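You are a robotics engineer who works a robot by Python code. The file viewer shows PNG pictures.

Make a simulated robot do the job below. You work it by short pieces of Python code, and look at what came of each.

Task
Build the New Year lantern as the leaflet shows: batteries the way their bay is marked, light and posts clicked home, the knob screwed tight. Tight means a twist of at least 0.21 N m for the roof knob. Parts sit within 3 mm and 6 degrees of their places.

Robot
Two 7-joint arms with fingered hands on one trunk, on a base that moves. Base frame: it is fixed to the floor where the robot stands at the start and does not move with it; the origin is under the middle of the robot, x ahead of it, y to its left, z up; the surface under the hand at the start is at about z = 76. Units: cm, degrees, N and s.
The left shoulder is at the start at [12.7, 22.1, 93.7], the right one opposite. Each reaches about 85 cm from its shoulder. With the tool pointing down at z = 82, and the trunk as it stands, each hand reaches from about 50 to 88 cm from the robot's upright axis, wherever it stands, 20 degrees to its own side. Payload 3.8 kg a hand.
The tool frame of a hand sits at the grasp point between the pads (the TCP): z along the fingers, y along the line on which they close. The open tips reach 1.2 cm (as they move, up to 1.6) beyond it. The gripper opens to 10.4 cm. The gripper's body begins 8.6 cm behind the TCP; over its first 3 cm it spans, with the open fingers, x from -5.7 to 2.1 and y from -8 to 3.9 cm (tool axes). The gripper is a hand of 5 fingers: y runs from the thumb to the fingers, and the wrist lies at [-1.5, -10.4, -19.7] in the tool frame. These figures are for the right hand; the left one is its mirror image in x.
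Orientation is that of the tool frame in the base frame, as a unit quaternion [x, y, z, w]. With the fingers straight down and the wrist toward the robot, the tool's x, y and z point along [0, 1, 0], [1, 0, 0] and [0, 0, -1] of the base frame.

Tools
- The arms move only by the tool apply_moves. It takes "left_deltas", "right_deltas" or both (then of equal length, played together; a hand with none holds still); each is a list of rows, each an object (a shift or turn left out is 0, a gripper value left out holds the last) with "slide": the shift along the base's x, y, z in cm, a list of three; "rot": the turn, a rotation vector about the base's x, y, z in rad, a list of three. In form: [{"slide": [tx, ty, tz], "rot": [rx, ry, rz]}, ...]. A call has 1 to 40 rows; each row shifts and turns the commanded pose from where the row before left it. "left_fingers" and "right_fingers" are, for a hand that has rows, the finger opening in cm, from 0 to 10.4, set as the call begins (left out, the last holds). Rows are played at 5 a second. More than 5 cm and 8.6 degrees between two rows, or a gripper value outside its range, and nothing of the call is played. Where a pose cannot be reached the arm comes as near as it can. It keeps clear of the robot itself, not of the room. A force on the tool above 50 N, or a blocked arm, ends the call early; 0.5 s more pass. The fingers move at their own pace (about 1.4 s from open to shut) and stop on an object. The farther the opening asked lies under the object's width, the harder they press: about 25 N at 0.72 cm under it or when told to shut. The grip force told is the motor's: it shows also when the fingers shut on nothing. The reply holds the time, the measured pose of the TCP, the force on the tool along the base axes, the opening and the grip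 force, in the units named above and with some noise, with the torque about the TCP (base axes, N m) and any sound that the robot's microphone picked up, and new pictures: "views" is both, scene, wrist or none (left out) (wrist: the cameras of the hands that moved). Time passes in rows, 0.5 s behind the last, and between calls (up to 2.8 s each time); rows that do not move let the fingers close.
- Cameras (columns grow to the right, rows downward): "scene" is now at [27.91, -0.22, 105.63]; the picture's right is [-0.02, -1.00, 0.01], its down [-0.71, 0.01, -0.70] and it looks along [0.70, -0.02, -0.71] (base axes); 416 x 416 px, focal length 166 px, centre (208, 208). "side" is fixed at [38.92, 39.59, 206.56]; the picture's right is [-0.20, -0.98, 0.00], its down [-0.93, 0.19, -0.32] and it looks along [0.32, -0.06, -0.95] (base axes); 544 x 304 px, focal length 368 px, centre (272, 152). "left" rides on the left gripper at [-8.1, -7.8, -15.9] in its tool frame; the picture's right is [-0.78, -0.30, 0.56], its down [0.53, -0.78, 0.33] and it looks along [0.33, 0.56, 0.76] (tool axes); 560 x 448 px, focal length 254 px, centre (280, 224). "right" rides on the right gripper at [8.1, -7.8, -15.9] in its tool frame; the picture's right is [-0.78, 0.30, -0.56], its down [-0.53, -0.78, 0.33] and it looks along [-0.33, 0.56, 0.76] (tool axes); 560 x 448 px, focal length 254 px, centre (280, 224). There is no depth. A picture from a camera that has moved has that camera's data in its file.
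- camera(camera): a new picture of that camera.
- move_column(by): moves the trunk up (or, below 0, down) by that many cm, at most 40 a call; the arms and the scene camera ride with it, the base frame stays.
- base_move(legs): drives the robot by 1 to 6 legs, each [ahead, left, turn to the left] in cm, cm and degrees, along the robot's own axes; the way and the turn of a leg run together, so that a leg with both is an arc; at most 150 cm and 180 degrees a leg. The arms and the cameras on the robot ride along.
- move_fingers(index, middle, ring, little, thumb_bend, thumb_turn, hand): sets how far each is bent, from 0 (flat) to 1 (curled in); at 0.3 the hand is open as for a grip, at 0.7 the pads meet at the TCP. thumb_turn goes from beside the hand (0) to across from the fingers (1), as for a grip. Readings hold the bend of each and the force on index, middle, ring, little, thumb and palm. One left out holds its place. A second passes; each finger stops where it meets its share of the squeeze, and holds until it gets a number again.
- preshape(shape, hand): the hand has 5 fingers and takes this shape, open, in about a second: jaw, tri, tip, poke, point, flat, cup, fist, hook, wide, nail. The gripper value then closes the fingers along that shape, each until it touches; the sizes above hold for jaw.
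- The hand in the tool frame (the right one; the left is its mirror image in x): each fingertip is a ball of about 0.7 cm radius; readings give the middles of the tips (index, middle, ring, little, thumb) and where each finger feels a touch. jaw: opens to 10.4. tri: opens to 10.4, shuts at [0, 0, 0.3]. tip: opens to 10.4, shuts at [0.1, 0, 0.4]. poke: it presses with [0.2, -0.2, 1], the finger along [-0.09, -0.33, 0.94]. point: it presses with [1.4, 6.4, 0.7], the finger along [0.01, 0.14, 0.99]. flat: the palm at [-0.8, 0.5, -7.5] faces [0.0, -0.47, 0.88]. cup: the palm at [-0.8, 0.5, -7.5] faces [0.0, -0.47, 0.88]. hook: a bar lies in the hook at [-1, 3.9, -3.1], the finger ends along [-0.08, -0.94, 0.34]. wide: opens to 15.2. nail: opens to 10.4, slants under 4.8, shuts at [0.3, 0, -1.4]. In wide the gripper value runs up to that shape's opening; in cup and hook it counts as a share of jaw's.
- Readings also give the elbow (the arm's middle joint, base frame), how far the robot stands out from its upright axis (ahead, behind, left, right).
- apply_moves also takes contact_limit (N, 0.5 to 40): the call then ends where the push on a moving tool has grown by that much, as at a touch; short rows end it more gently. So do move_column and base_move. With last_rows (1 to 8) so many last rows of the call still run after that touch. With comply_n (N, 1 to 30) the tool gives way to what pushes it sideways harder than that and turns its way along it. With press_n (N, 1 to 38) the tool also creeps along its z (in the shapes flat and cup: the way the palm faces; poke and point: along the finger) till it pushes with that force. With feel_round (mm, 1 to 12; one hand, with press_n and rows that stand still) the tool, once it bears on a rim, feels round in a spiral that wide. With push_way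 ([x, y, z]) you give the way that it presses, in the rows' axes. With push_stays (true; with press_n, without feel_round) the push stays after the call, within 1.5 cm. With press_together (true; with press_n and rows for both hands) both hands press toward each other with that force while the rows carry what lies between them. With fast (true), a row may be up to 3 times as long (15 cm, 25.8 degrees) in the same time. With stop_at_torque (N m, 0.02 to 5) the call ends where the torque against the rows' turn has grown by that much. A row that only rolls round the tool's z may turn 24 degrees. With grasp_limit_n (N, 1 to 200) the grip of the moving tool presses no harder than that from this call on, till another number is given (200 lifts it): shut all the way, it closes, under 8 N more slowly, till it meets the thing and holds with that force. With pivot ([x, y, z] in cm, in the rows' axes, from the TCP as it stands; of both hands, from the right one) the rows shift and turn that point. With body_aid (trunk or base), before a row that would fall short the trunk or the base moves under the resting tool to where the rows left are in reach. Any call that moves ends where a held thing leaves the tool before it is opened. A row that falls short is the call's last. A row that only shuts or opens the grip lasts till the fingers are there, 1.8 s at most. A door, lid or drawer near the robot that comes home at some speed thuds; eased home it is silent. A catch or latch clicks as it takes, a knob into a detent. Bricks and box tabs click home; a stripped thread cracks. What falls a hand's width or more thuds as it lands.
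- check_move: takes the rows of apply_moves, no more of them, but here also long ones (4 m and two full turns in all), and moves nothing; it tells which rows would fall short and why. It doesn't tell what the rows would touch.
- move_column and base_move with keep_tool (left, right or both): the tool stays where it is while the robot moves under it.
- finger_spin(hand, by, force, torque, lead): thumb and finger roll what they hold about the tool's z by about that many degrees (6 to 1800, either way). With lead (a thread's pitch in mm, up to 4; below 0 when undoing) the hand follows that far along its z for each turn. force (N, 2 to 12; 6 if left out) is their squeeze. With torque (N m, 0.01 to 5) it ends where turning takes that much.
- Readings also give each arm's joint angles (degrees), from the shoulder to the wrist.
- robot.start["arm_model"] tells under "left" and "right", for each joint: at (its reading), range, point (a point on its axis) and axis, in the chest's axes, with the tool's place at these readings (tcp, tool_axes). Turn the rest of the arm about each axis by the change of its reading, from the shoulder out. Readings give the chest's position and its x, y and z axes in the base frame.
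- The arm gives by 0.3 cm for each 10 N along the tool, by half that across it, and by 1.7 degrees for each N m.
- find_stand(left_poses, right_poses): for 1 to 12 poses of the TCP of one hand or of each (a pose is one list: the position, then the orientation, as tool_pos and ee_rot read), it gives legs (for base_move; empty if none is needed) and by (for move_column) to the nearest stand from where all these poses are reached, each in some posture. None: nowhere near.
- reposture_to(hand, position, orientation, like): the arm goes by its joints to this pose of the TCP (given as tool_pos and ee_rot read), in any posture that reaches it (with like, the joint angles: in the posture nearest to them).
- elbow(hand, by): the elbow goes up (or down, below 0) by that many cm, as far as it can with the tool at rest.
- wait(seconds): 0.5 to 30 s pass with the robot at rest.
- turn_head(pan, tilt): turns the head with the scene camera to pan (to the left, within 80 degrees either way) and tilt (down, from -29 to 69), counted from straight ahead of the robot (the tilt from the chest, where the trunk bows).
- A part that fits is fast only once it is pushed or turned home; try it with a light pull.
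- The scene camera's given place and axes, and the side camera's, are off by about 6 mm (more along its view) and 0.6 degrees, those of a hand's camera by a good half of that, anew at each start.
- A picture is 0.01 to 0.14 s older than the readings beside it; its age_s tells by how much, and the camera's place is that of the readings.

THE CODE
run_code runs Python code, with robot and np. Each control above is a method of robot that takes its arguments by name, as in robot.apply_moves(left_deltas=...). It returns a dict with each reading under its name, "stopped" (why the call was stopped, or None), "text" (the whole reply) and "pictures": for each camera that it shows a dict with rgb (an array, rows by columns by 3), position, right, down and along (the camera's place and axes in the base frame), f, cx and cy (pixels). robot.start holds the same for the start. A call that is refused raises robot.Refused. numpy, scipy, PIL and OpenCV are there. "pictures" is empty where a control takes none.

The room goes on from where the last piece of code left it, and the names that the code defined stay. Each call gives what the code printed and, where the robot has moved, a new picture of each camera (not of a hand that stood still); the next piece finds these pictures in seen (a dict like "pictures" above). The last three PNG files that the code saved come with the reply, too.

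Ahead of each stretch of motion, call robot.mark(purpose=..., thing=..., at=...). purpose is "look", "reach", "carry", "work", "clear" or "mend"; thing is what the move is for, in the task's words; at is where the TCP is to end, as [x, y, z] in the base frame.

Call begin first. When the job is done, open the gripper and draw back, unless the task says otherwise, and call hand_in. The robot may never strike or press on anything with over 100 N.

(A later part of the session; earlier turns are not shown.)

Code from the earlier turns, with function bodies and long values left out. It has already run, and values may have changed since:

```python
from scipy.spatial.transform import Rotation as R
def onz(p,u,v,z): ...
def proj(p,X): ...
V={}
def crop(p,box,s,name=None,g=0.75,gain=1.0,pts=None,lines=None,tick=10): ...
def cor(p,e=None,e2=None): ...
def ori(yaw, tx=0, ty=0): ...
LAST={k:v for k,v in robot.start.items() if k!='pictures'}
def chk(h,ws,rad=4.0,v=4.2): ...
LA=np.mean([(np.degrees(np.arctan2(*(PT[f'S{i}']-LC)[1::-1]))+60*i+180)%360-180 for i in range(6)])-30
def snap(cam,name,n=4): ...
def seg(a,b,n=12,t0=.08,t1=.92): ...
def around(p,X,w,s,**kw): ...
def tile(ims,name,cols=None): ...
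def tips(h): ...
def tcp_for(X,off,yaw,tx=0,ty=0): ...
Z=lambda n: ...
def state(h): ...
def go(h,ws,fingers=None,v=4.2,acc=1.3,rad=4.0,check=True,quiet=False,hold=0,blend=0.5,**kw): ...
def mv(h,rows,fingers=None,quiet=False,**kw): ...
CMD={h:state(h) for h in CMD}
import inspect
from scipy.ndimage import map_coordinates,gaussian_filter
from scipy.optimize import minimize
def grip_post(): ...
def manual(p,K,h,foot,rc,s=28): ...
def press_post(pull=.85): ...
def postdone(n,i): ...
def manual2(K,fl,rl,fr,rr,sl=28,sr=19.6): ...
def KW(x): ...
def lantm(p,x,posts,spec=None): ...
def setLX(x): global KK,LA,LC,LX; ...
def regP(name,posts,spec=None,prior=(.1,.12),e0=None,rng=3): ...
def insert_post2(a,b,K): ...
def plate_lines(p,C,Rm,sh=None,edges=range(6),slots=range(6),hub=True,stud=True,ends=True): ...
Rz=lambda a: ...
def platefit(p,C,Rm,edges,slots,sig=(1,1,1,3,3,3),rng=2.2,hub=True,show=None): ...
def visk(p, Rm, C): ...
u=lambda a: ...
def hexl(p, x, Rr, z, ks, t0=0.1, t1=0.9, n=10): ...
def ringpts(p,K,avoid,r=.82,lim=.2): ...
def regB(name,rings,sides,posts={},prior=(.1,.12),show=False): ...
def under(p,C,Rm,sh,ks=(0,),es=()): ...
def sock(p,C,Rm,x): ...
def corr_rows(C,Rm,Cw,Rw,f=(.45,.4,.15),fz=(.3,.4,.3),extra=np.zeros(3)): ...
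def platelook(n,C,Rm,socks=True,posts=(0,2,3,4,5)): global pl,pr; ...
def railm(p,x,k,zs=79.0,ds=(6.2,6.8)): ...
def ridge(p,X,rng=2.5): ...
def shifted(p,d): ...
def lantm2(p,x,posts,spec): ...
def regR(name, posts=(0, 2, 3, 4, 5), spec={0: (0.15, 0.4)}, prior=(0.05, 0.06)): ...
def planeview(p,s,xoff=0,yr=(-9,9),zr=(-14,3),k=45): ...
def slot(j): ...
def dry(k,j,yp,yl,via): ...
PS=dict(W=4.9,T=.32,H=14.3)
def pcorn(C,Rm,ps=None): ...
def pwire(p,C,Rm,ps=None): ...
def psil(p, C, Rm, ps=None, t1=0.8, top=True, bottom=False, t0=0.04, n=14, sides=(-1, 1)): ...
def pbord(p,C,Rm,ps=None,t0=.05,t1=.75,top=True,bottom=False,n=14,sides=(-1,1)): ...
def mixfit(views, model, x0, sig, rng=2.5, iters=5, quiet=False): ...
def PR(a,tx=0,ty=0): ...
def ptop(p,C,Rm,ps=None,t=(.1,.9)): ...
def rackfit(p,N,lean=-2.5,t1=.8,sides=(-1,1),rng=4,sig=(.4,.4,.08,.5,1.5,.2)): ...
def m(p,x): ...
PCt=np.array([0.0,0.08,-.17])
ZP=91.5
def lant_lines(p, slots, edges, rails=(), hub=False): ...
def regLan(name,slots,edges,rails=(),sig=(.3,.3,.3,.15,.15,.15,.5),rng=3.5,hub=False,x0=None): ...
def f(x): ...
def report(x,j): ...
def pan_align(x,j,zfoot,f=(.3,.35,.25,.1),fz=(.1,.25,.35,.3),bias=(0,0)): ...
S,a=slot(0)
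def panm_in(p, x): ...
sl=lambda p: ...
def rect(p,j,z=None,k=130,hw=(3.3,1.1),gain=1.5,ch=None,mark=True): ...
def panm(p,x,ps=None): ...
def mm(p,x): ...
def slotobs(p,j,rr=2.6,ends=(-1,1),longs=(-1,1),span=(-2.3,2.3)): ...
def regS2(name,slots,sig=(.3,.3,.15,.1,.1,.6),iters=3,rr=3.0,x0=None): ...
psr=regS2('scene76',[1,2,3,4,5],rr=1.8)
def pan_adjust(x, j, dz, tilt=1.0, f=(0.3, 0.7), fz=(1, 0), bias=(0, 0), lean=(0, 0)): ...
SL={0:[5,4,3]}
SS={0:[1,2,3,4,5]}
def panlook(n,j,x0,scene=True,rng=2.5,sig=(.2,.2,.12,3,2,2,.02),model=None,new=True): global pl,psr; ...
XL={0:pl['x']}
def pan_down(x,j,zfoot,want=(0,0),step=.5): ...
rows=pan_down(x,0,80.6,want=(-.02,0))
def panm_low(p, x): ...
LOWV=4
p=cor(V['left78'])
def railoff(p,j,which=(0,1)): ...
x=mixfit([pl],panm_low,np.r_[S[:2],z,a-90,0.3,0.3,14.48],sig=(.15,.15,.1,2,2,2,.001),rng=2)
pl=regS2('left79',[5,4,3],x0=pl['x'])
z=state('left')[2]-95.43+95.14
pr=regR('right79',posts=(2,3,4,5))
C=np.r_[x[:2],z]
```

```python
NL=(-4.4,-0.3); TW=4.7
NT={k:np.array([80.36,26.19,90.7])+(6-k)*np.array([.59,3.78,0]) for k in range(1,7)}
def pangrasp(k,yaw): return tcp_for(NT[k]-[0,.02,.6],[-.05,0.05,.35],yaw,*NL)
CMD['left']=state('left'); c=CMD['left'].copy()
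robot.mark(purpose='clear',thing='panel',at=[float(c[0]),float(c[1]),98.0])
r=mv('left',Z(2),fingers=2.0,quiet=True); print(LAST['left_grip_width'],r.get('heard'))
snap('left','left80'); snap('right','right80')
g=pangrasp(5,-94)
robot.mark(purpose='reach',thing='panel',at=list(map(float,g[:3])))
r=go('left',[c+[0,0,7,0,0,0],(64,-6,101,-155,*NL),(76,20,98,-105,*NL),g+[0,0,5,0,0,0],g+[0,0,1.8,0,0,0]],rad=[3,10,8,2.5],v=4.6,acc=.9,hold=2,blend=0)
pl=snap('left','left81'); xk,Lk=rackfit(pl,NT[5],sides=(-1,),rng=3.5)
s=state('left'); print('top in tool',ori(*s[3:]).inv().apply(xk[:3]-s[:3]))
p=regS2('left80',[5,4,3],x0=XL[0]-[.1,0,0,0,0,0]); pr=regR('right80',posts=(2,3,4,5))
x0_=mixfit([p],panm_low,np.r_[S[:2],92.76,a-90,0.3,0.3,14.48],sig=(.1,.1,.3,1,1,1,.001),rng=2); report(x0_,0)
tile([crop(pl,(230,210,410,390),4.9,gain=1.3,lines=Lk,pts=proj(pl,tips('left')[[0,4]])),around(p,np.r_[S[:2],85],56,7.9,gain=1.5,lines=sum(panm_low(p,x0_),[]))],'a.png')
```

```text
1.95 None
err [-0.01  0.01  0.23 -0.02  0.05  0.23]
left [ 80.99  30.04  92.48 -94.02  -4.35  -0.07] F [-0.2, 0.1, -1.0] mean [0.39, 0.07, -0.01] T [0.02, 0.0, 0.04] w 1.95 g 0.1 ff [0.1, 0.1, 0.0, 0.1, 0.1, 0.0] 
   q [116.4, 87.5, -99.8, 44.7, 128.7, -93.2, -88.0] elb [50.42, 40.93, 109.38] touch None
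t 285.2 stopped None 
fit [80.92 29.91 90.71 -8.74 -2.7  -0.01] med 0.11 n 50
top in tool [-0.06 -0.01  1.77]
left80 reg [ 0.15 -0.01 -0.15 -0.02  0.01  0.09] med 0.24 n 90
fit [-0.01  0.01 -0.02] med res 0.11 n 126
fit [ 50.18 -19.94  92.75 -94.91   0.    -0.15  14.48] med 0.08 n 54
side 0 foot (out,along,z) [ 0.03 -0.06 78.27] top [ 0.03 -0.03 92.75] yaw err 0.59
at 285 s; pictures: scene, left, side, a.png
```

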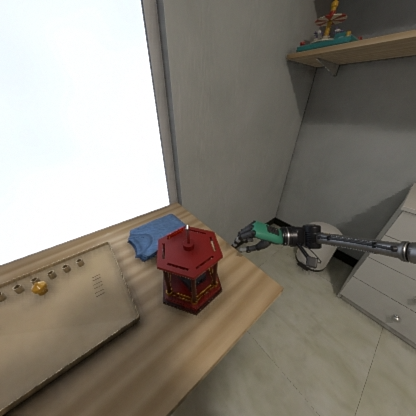

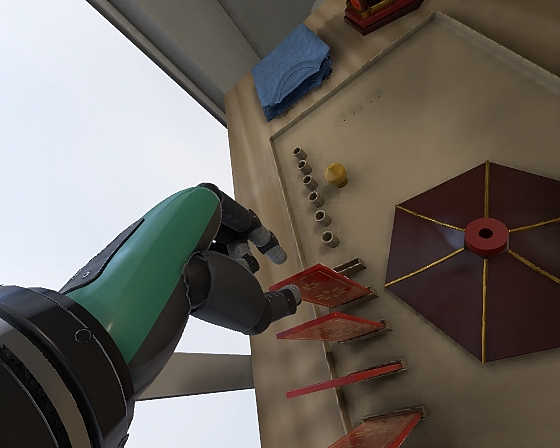

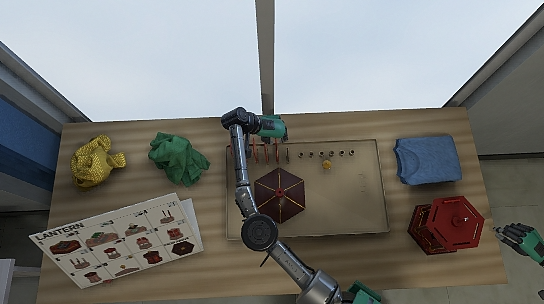

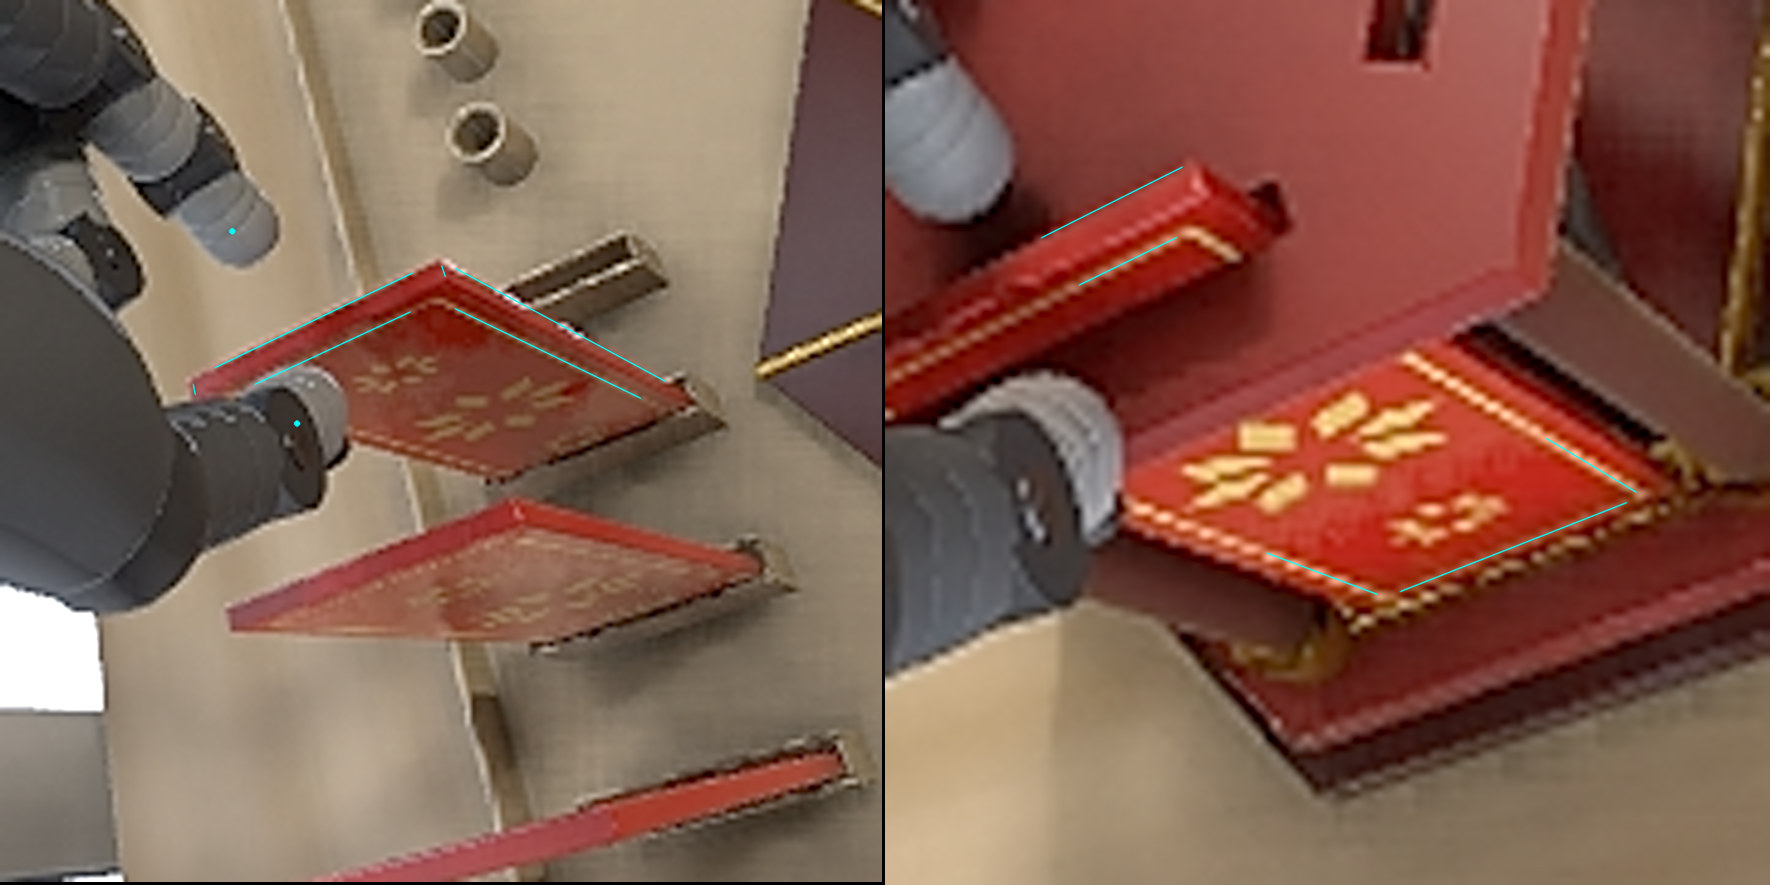

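```python
def pan_pick(xk):
    s=state('left'); g=tcp_for(xk[:3]-[0,.02,.58],[-.05,0.03,.35],*s[3:]); d=g-s; d[3:]=0
    r=go('left',[CMD['left']+d],v=1.2,acc=.6,hold=1,quiet=True,blend=0)
    r=mv('left',Z(4),fingers=0,grasp_limit_n=12,quiet=True); print(state('left'),LAST['left_grip_width'],LAST['left_finger forces'],r.get('left_touch'))
    assert LAST['left_finger forces'][0]>5 and LAST['left_finger forces'][4]>5
    return state('left')[2]
def pan_carry(j,yaw,via,rads,lift=6,zf=.75,run=True):
    S,a=slot(j); w=tcp_for([S[0],S[1],ZP+zf+PS['H']],PCt,yaw,-4.45,-.6); c=CMD['left'].copy()
    ws=[c+[0,0,lift,0,0,0]]+[np.r_[v,NL] for v in via]+[w+[0,0,1.5,0,0,0],w]
    if not run: return chk('left',ws+[w+[0,0,-14.5,0,0,0]],rad=[3]+rads+[1,.5])
    robot.mark(purpose='carry',thing='panel',at=[float(w[0]),float(w[1]),93.1])
    return go('left',ws,rad=[3]+rads+[1],v=4.2,acc=.8,hold=3,blend=0)
PCt=np.array([-.05,0.03,-.2])
CMD['left']=CMD['left']+(state('left')-CMD['left'])*.6
zg=pan_pick(xk)
S,a=slot(1); via=[(74,17,103,-90),(60,-20,108.5,-65)]
pan_carry(1,a+TW,via,[10,10],run=False)
r=pan_carry(1,a+TW,via,[10,10])
snap('left','left82'); snap('right','right82'); ps=snap('scene','scene82'); p=cor(V['left82'])
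s=state('left'); C=s[:3]+ori(*s[3:]).apply(PCt); Rm=PR(s[3]+90-TW)
tile([crop(p,(230,170,480,420),3.6,gain=1.4,lines=pwire(p,C,Rm)+plate_lines(p,np.r_[LX[:2],91.5],Rz(LA-30))),around(ps,[45,-21,95],50,9,gain=1.3)],'a.png')
```

```text
[ 80.92  29.82  90.42 -94.01  -4.42  -0.13] 0.0 [10.8, 0.1, 0.1, 0.0, 10.7, 0.0] [[-0.34, 0.09, 0.37], None, None, None, [-0.1, -0.33, 0.27]]
22 rows: every row is in reach 
err [-0.13 -0.08 -0.06 -0.29 -0.37 -0.02]
left [ 46.29 -25.25 106.47 -61.09  -4.82  -0.62] F [0.4, -0.2, 0.3] mean [-0.2, 0.11, -0.46] T [0.03, -0.02, -0.01] w 0.0 g 12.5 ff [11.3, 0.1, 0.0, 0.0, 11.2, 0.0] 
   q [130.9, 34.4, -95.9, 101.6, 81.5, -70.2, 57.0] elb [52.69, 17.32, 120.65] touch [[-0.3, 0.13, 0.42], None, None, None, [-0.27, -0.3, 0.33]]
t 293.8 stopped None
at 294 s; pictures: scene, left, side, a.png
```

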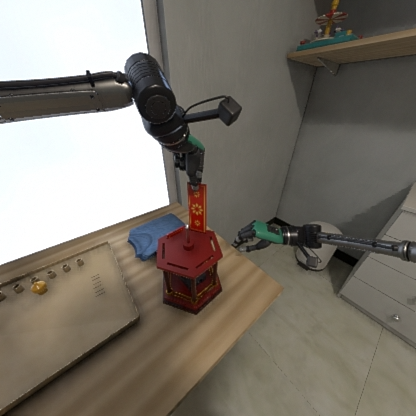

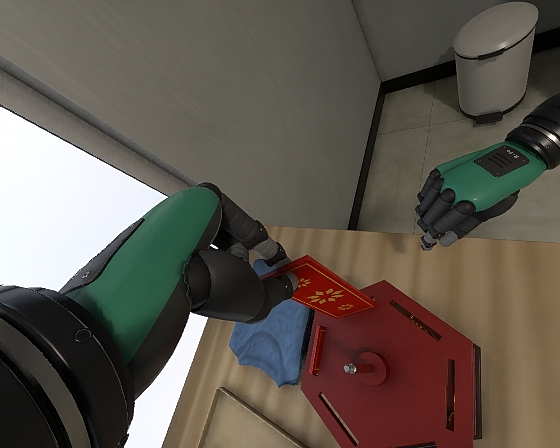

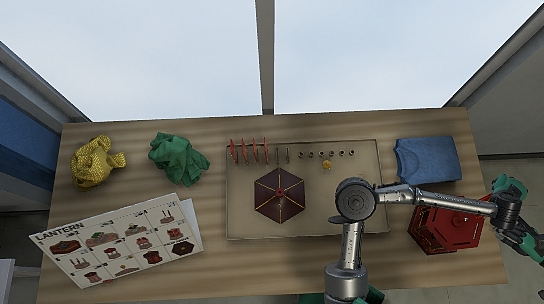

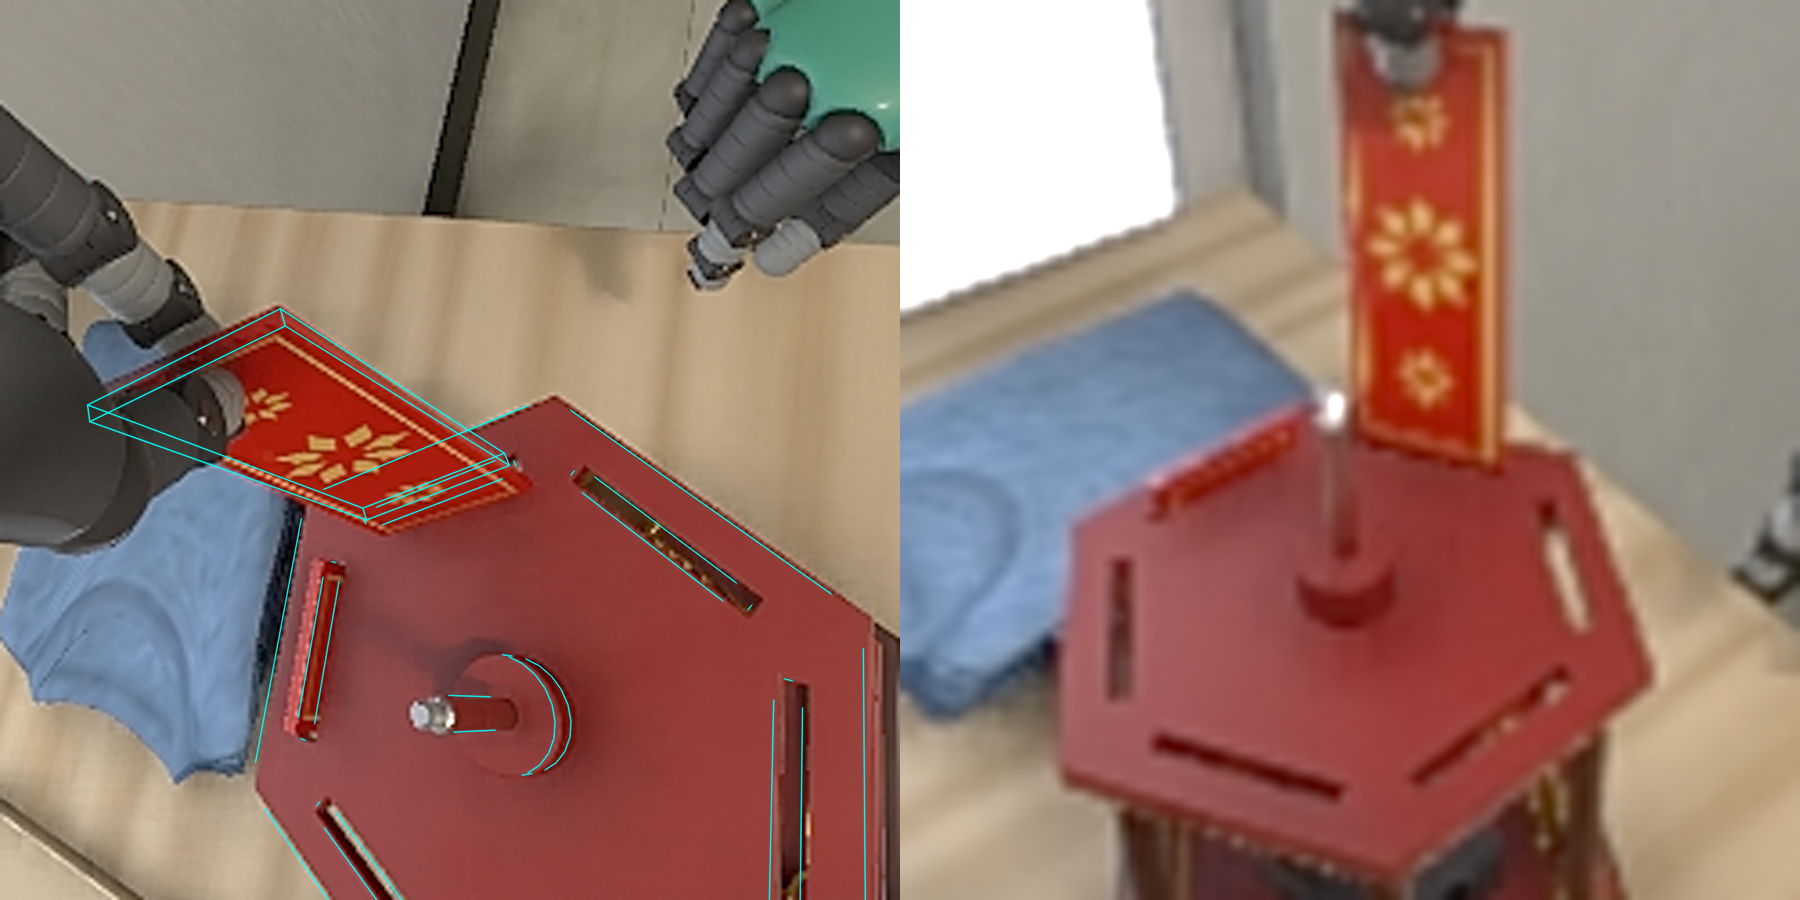

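```python
def pan_init(p,C,a0):
    im=p['f32']; Y=np.clip(im[...,1]/(im[...,0]+10)-.3,0,1)*(im[...,2]<im[...,1]*.8)*(im[...,0]>60); Yb=gaussian_filter(Y,.9)-gaussian_filter(Y,2.5)
    def sc(x):
        Q=np.vstack(panm(p,x)[1]); return map_coordinates(Yb,[Q[:,1]-.5,Q[:,0]-.5],order=1).mean()
    best=[]
    for dy in np.arange(-9,9.1,3):
        for tx in np.arange(-7,7.1,.7):
            for ty in np.arange(-4.2,4.3,.7):
                x=np.r_[C,a0+dy,tx,ty,PS['H']]; best.append((sc(x),x))
    best.sort(key=lambda b:-b[0]); out=[]
    for s0,x in best[:6]:
        o=minimize(lambda v:-sc(np.r_[x[:3]+v[:3]*[.2,.2,.05],x[3:6]+v[3:]*[2,.6,.6],x[6]])+1e-3*(v[:3]@v[:3]),np.zeros(6),method='Powell',options=dict(xtol=.05,ftol=1e-3,maxfev=300)); v=o.x
        out.append((-o.fun,np.r_[x[:3]+v[:3]*[.2,.2,.05],x[3:6]+v[3:]*[2,.6,.6],x[6]]))
    out.sort(key=lambda b:-b[0]); print('init',round(out[0][0],3),out[0][1]); return out[0][1]
SL[1]=[2,3,5]; SS[1]=[2,3,4,5]
def pan_first(n,j,new=True,scene=True):
    if new: snap('left',f'left{n}'); snap('scene',f'scene{n}'); snap('right',f'right{n}')
    q=regS2(f'left{n}',SL[j],rr=4,iters=4); XL[j]=q['x']
    s=state('left'); Rr=Rz(q['x'][5]); C=toolpt(q,V[f'left{n}'],PCt)
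    x0=pan_init(q,C,s[3]+90-TW)
    return panlook(n,j,x0,scene=scene,rng=2,new=False)
def toolpt(q,v,Xt):
    # a point fixed in the tool, in the registered frame of picture q
    p0=cor(v); s=v['st']['left']; X=s[:3]+ori(*s[3:]).apply(Xt); M0=np.stack([p0['right'],p0['down'],p0['along']],1); M1=np.stack([q['right'],q['down'],q['along']],1)
    return q['position']+M1@(M0.T@(X-p0['position']))
x=pan_first(82,1,new=False)
```

```text
left82 reg [ 0.15 -0.   -0.03  0.01 -0.    0.24] med 0.15 n 89
init 0.039 [ 46.5  -25.42 106.65  23.36  -5.57  -5.86  14.48]
left82 reg [ 0.15 -0.   -0.02  0.01 -0.    0.23] med 0.15 n 89
scene82 reg [-0.12  0.1   0.02 -0.01  0.    0.22] med 0.15 n 118
fit [ 46.54 -25.46 106.67  22.75  -5.12  -5.63  14.48] med 0.2 n 73
side 1 foot (out,along,z) [ 1.64  1.41 92.31] top [  0.3    0.03 106.67] yaw err -1.75
at 294 s; pictures: a.png
```

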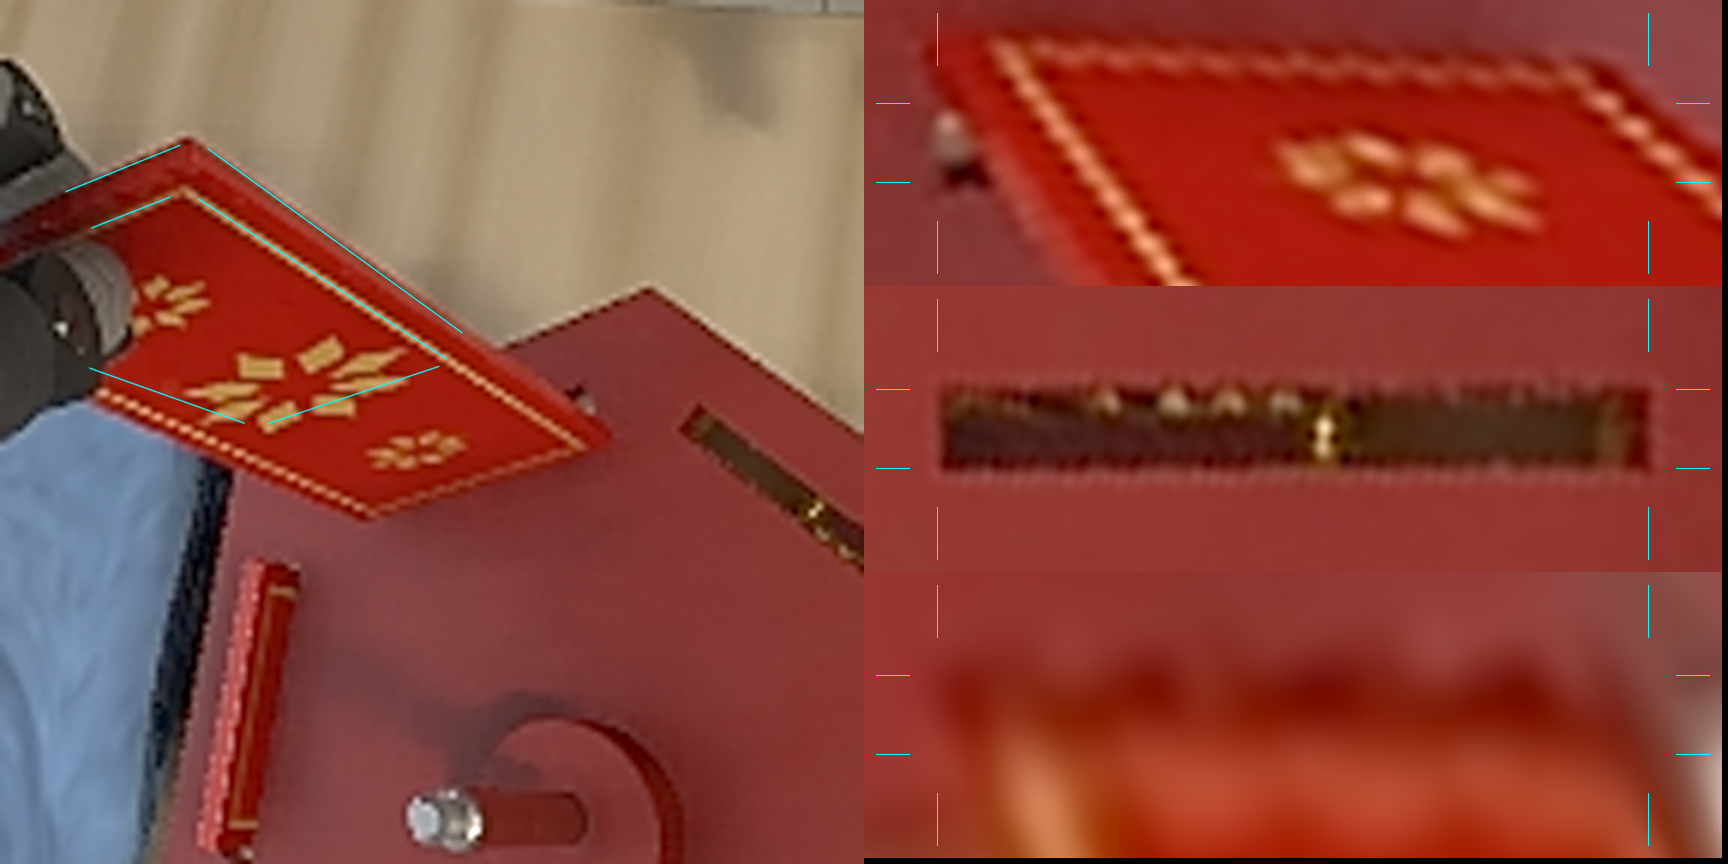

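```python
def pan_init(p,C,a0):
    im=p['f32']; Y=np.clip(im[...,1]/(im[...,0]+10)-.22,0,.35)*(im[...,2]<im[...,1]*.9); Yb=gaussian_filter(Y,.9)-gaussian_filter(Y,2.2); Yb=np.minimum(Yb,.035)
    def sc(x):
        L=panm(p,x)[1]; v=[map_coordinates(Yb,[Q[:,1]-.5,Q[:,0]-.5],order=1) for Q in L]; return sum(w*(a.mean()-.7*a.std()) for w,a in zip((1,1,.4,1),v))
    best=[]
    for dy in np.arange(-9,9.1,3):
        for tx in np.arange(-6,6.1,.6):
            for ty in np.arange(-3.6,3.7,.6):
                x=np.r_[C,a0+dy,tx,ty,PS['H']]; best.append((sc(x),x))
    best.sort(key=lambda b:-b[0]); out=[]
    for s0,x in best[:8]:
        X=lambda v:np.r_[x[:3]+v[:3]*[.2,.2,.05],x[3:6]+v[3:]*[2,.6,.6],x[6]]
        o=minimize(lambda v:-sc(X(v))+3e-3*(v[:3]@v[:3])+3e-4*(v[3:]@v[3:]),np.zeros(6),method='Nelder-Mead',options=dict(xatol=.05,fatol=1e-4,maxfev=300,initial_simplex=np.vstack([np.zeros(6),np.eye(6)*.7])))
        out.append((-o.fun,X(o.x)))
    out.sort(key=lambda b:-b[0]); print('init',round(out[0][0],3),out[0][1]); return out[0][1]
x=pan_first(82,1,new=False)
```

```text
left82 reg [ 0.15 -0.   -0.03  0.01 -0.    0.24] med 0.15 n 89
init 0.078 [ 46.49 -25.44 106.65  22.61   3.92   1.64  14.48]
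left82 reg [ 0.15 -0.   -0.02  0.01 -0.    0.23] med 0.15 n 89
scene82 reg [-0.12  0.1   0.02 -0.01  0.    0.22] med 0.15 n 118
fit [ 46.45 -25.44 106.71  21.72   3.89   1.67  14.48] med 0.1 n 112
side 1 foot (out,along,z) [-0.75 -0.41 92.27] top [  0.25  -0.04 106.71] yaw err -2.78
at 294 s; pictures: a.png
```

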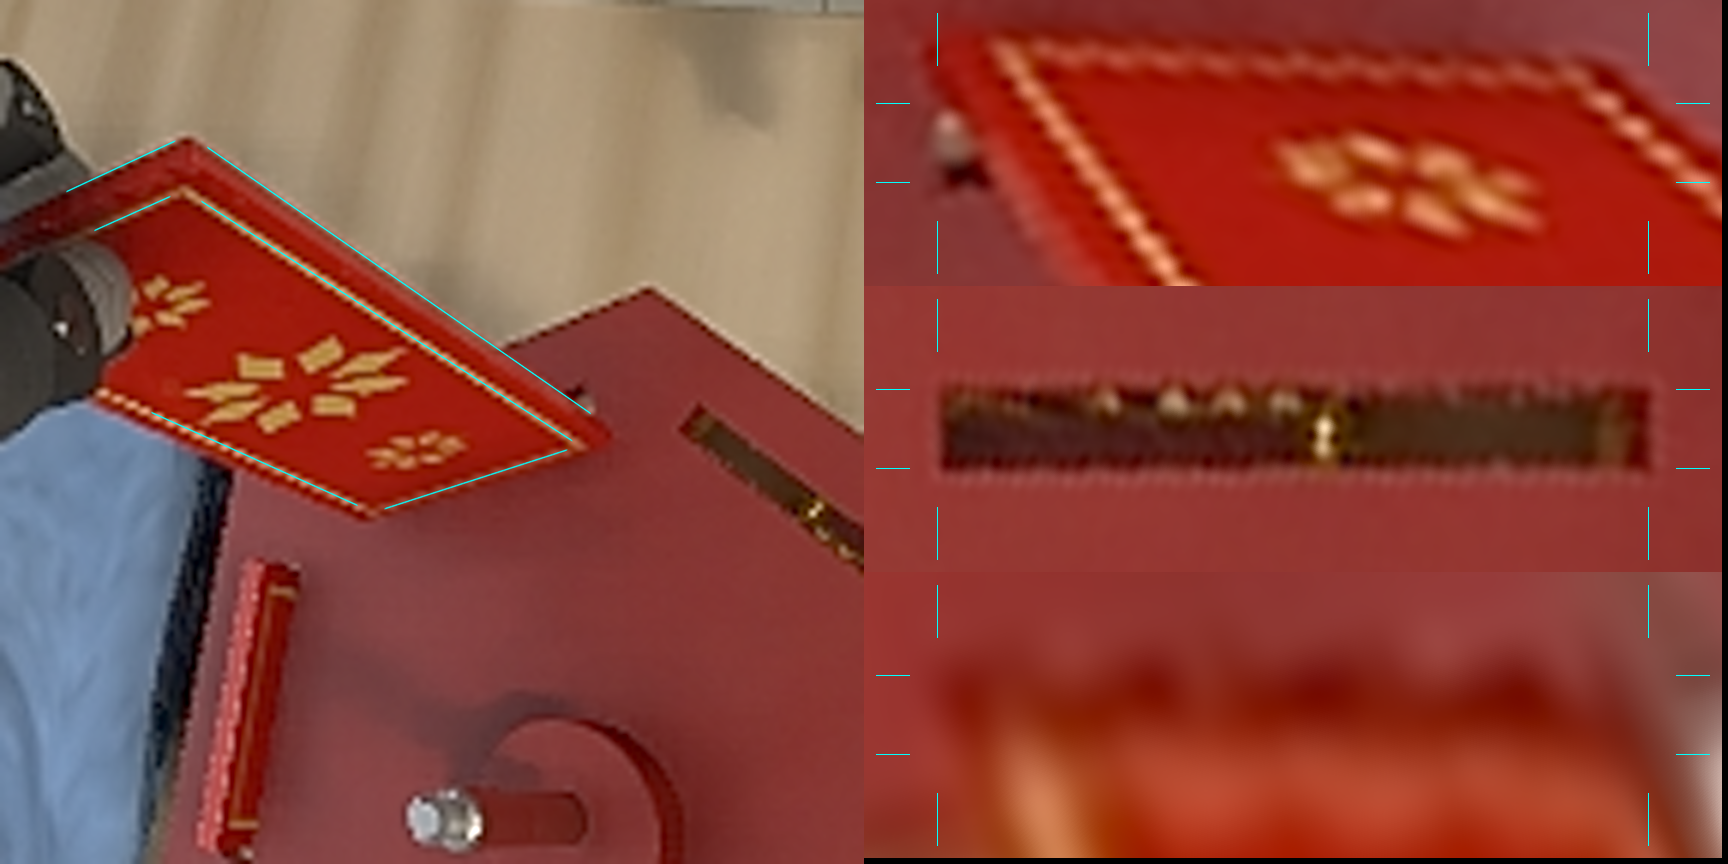

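```python
rows=pan_adjust(x,1,91.82-(x[2]-x[6]+.04),f=(.3,.4,.3),fz=(.1,.4,.5))
r=mv('left',rows+Z(1),contact_limit=2.5)
x=panlook(83,1,np.r_[S[:2],91.8+14.48,a+90,0,0,14.48],rng=3)
```

```text
rot [-2.92 -3.06  2.78] shift [-0.06  0.23 -0.42]
left [ 46.24 -24.99 106.09 -58.3   -8.46   0.61] F [-0.4, -0.3, -0.4] mean None T [-0.04, -0.01, -0.02] w 0.0 g 12.3 ff [11.2, 0.0, 0.1, 0.1, 11.2, 0.0] 
   q [131.7, 34.9, -97.2, 105.8, 75.6, -70.7, 64.0] elb [52.46, 17.08, 120.9] touch [[-0.32, 0.14, 0.42], None, None, None, [-0.17, -0.3, 0.3]]
t 294.8 stopped None 
left83 reg [ 0.07 -0.03 -0.13 -0.    0.01  0.21] med 0.15 n 83
scene83 reg [-0.11  0.1   0.01 -0.01  0.    0.14] med 0.14 n 118
fit [ 46.31 -25.2  106.32  24.32   1.07   0.8   14.48] med 0.11 n 103
side 1 foot (out,along,z) [-0.31 -0.27 91.85] top [ -0.04  -0.07 106.32] yaw err -0.18
at 295 s; pictures: scene, left, side, a.png
```

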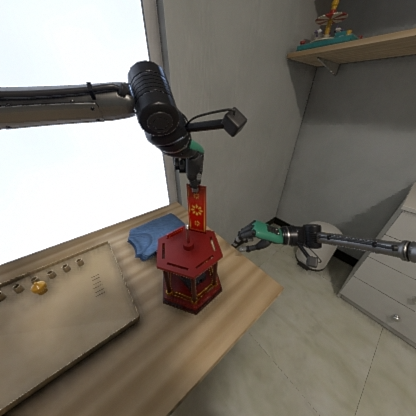

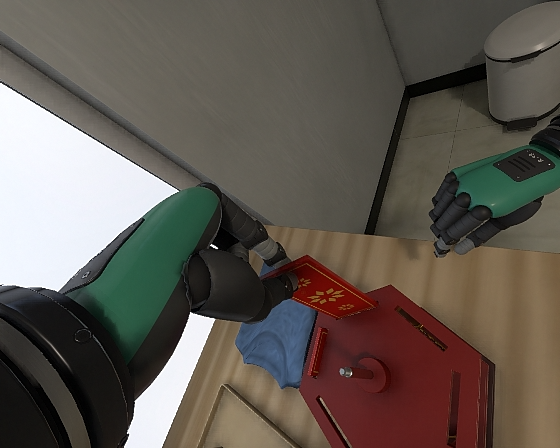

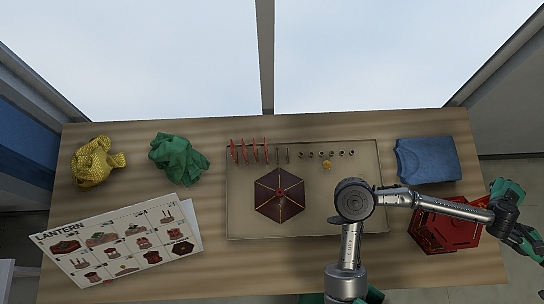

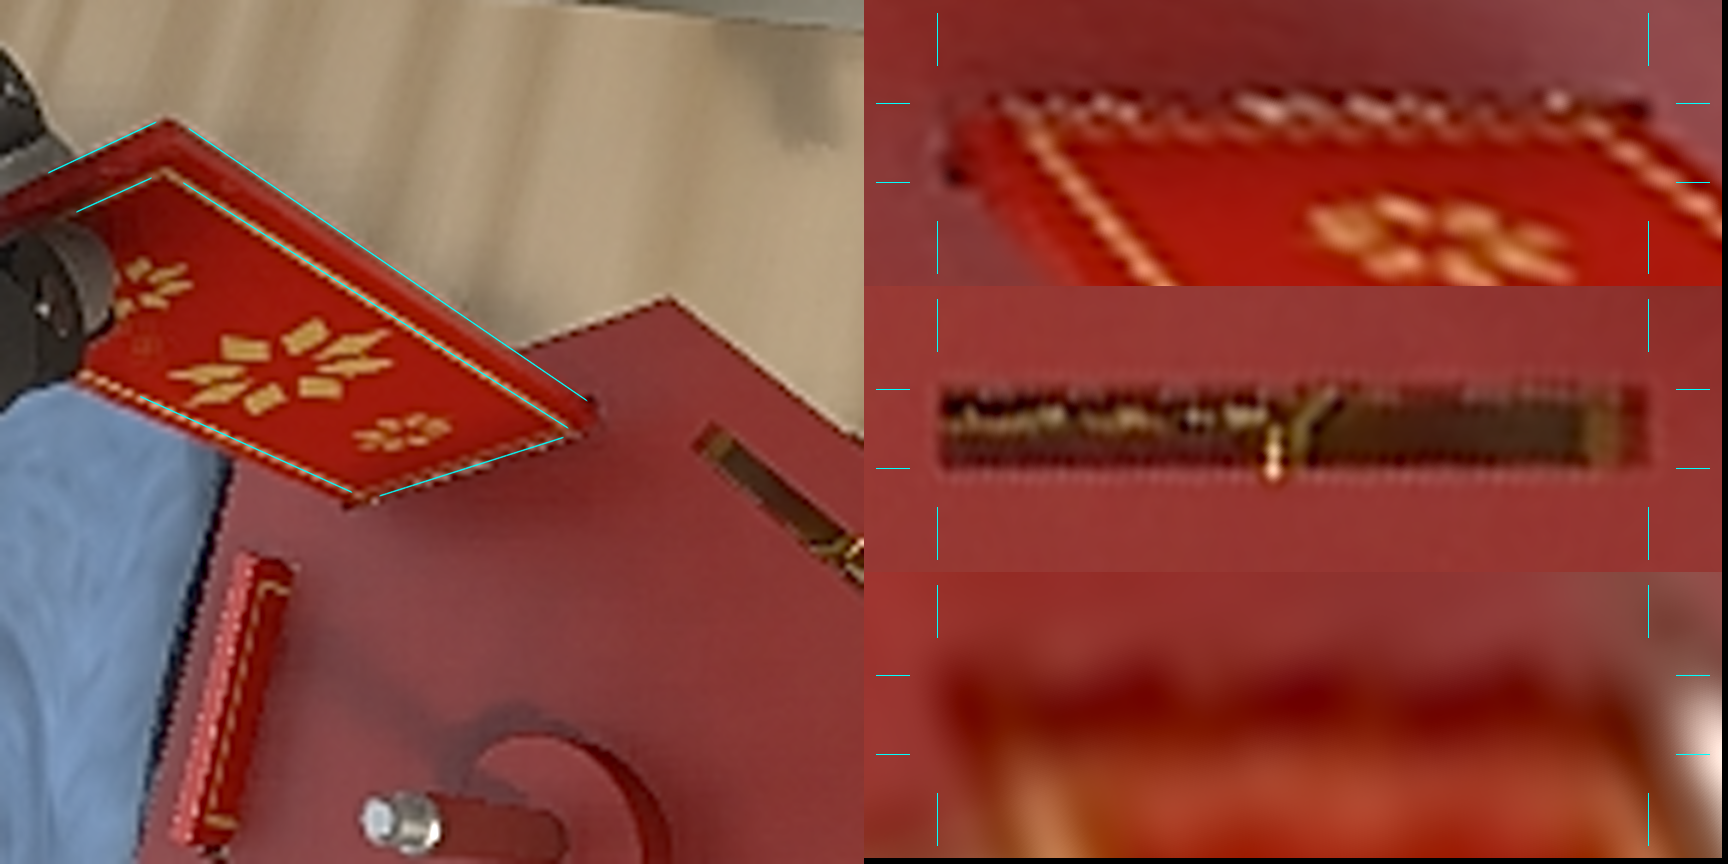

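```python
src=inspect.getsource(mixfit).replace("G=prof[...,1];","G=(prof[...,1]-prof[...,2]*KB)*(1+KB*.5);"); KB=1.0; exec(src)
def carry_over(x,q0,q1):
    M0=np.stack([q0['right'],q0['down'],q0['along']],1); M1=np.stack([q1['right'],q1['down'],q1['along']],1); D=R.from_matrix(M1@M0.T)
    C=q1['position']+D.apply(x[:3]-q0['position']); e=(D*PR(*x[3:6])).as_euler('xyz',degrees=True)
    return np.r_[C,x[3]+((e[2]-x[3]+180)%360-180),e[0],e[1],x[6]]
def panlook(n,j,x0=None,scene=True,rng=1.5,sig=(.15,.15,.1,2,1.5,1.5,.01),model=None,new=True):
    global pl,psr,PREV
    if new: snap('left',f'left{n}'); snap('scene',f'scene{n}'); snap('right',f'right{n}')
    pl=regS2(f'left{n}',SL[j],x0=XL.get(j),rr=3.5,iters=4); XL[j]=pl['x']; vs=[pl]
    if x0 is None: x0=carry_over(PREV[0],PREV[1],pl); print('rigid:',end=' '); report(x0,j)
    if scene: psr=regS2(f'scene{n}',SS[j],rr=1.8); vs.append(psr)
    md=model or panm
    x=mixfit(vs,md,x0,sig=sig,rng=rng); report(x,j); PREV=(x,pl)
    ims=[around(pl,np.r_[slot(j)[0][:2],93],72,6,gain=1.3,lines=sum(md(pl,x),[])),np.vstack([rect(pl,j),rect(pl,SL[j][0] if np.isscalar(SL[j][0]) else SL[j][0][0])]+([rect(psr,j)] if scene else []))]
    tile(ims,'a.png'); return x
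x=panlook(82,1,np.r_[46.45,-25.44,106.71,21.72,3.89,1.67,14.48],new=False)
x=panlook(83,1,new=False)
```

```text
left82 reg [ 0.15 -0.   -0.02  0.01 -0.    0.23] med 0.15 n 90
scene82 reg [-0.12  0.1   0.02 -0.01  0.    0.22] med 0.15 n 118
fit [ 46.44 -25.43 106.75  21.77   3.94   1.72  14.48] med 0.1 n 112
side 1 foot (out,along,z) [-0.78 -0.43 92.31] top [  0.23  -0.05 106.75] yaw err -2.73
left83 reg [ 0.07 -0.03 -0.13 -0.    0.01  0.21] med 0.15 n 83
rigid: side 1 foot (out,along,z) [-0.16 -0.05 91.86] top [ -0.05  -0.06 106.33] yaw err 0.21
scene83 reg [-0.11  0.1   0.01 -0.01  0.    0.14] med 0.14 n 118
fit [ 46.27 -25.16 106.38  24.87   0.56   0.38  14.48] med 0.13 n 112
side 1 foot (out,along,z) [-0.22 -0.18 91.9 ] top [ -0.08  -0.08 106.38] yaw err 0.37
at 295 s; pictures: a.png
```

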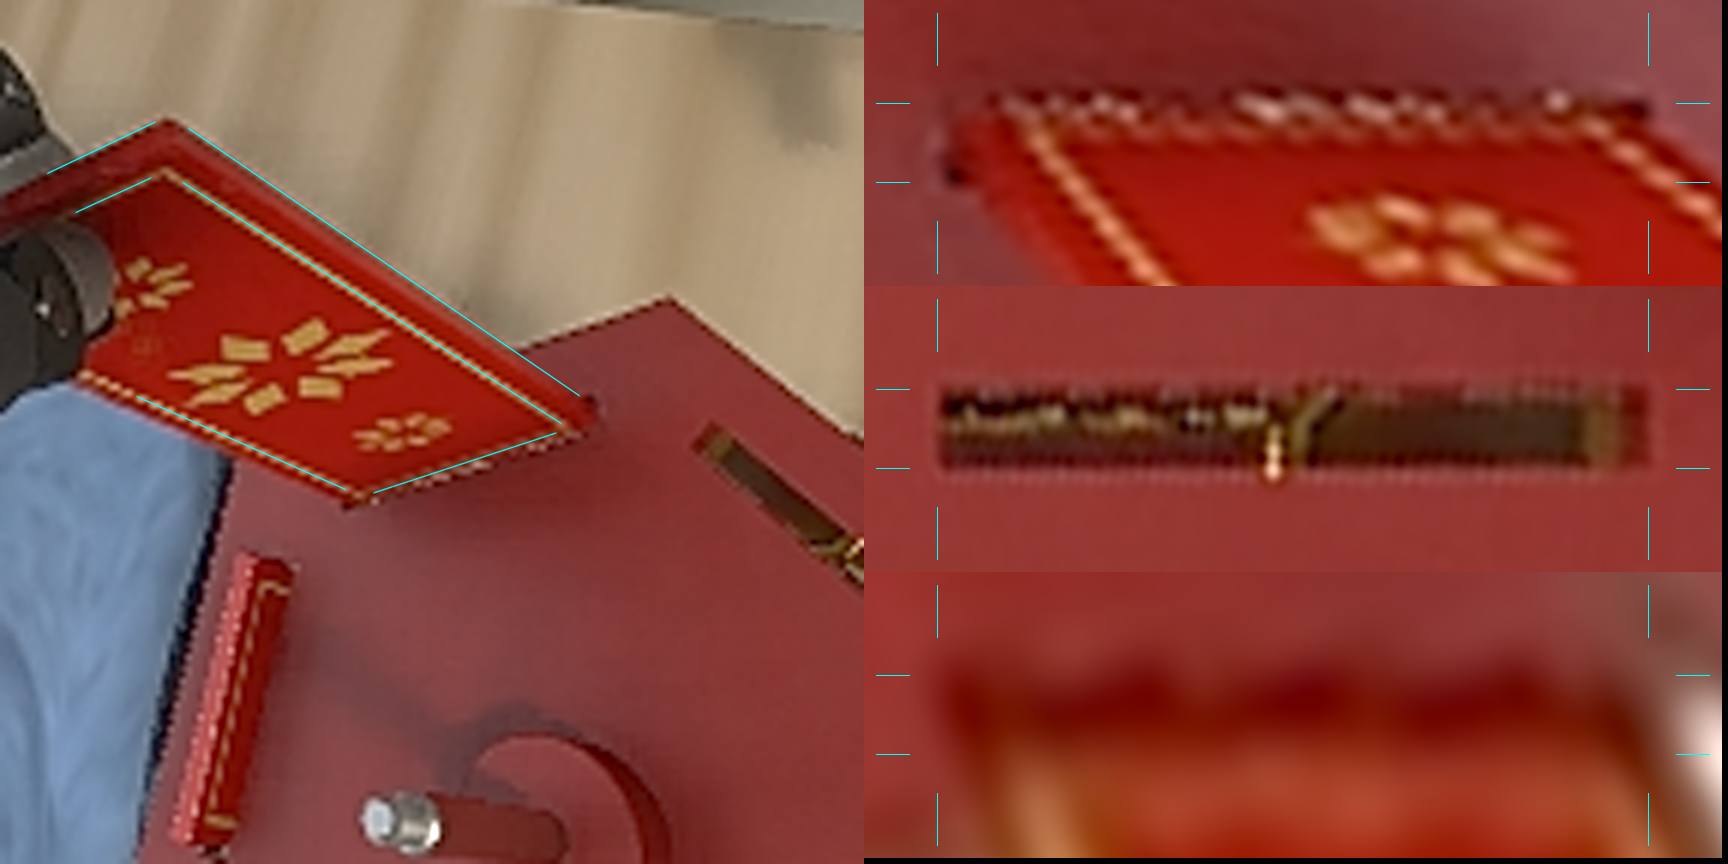

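```python
def pan_enter(j,out,al,zf,yaw=0):
    S,a=slot(j); d=Rz(a).apply([-out,-al,0]); h=zf-ZP-.15
    rows=[{'slide':[d[0]*.6,d[1]*.6,-h*.4],'rot':[0,0,float(np.radians(-yaw*.6))]},{'slide':[d[0]*.4,d[1]*.4,-h*.4],'rot':[0,0,float(np.radians(-yaw*.4))]},[0,0,-h*.2-.05],[0,0,-.2],[0,0,-.3],[0,0,-.4],[0,0,-.5]]
    return mv('left',rows,contact_limit=2.5)
r=pan_enter(1,-.19,-.1,91.88,0.2)
x=panlook(84,1,model=panm_in if not r['stopped'] else panm)
```

```text
left [ 46.44 -25.03 104.23 -58.26  -8.65   0.53] F [-1.1, -0.7, 0.4] mean None T [0.05, 0.01, 0.0] w 0.0 g 11.6 ff [11.8, 0.0, 0.1, 0.1, 12.0, 0.1] 
   q [130.0, 35.5, -98.2, 107.1, 73.1, -69.5, 65.4] elb [52.95, 17.74, 120.34] touch [[-0.04, 0.08, 0.4], None, None, None, [-0.21, -0.28, 0.46]]
t 296.7 stopped None 
left84 reg [ 0.14 -0.02 -0.05  0.    0.01  0.03] med 0.15 n 79
rigid: side 1 foot (out,along,z) [-0.07  0.   90.14] top [  0.03   0.12 104.62] yaw err 0.24
scene84 reg [-0.13  0.11  0.05 -0.01 -0.    0.24] med 0.14 n 117
fit [ 46.52 -25.12 104.64  26.6    0.41   0.66  14.48] med 0.13 n 85
side 1 foot (out,along,z) [-0.12 -0.01 90.16] top [ -0.02   0.16 104.64] yaw err 2.1
at 297 s; pictures: scene, left, side, a.png
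```

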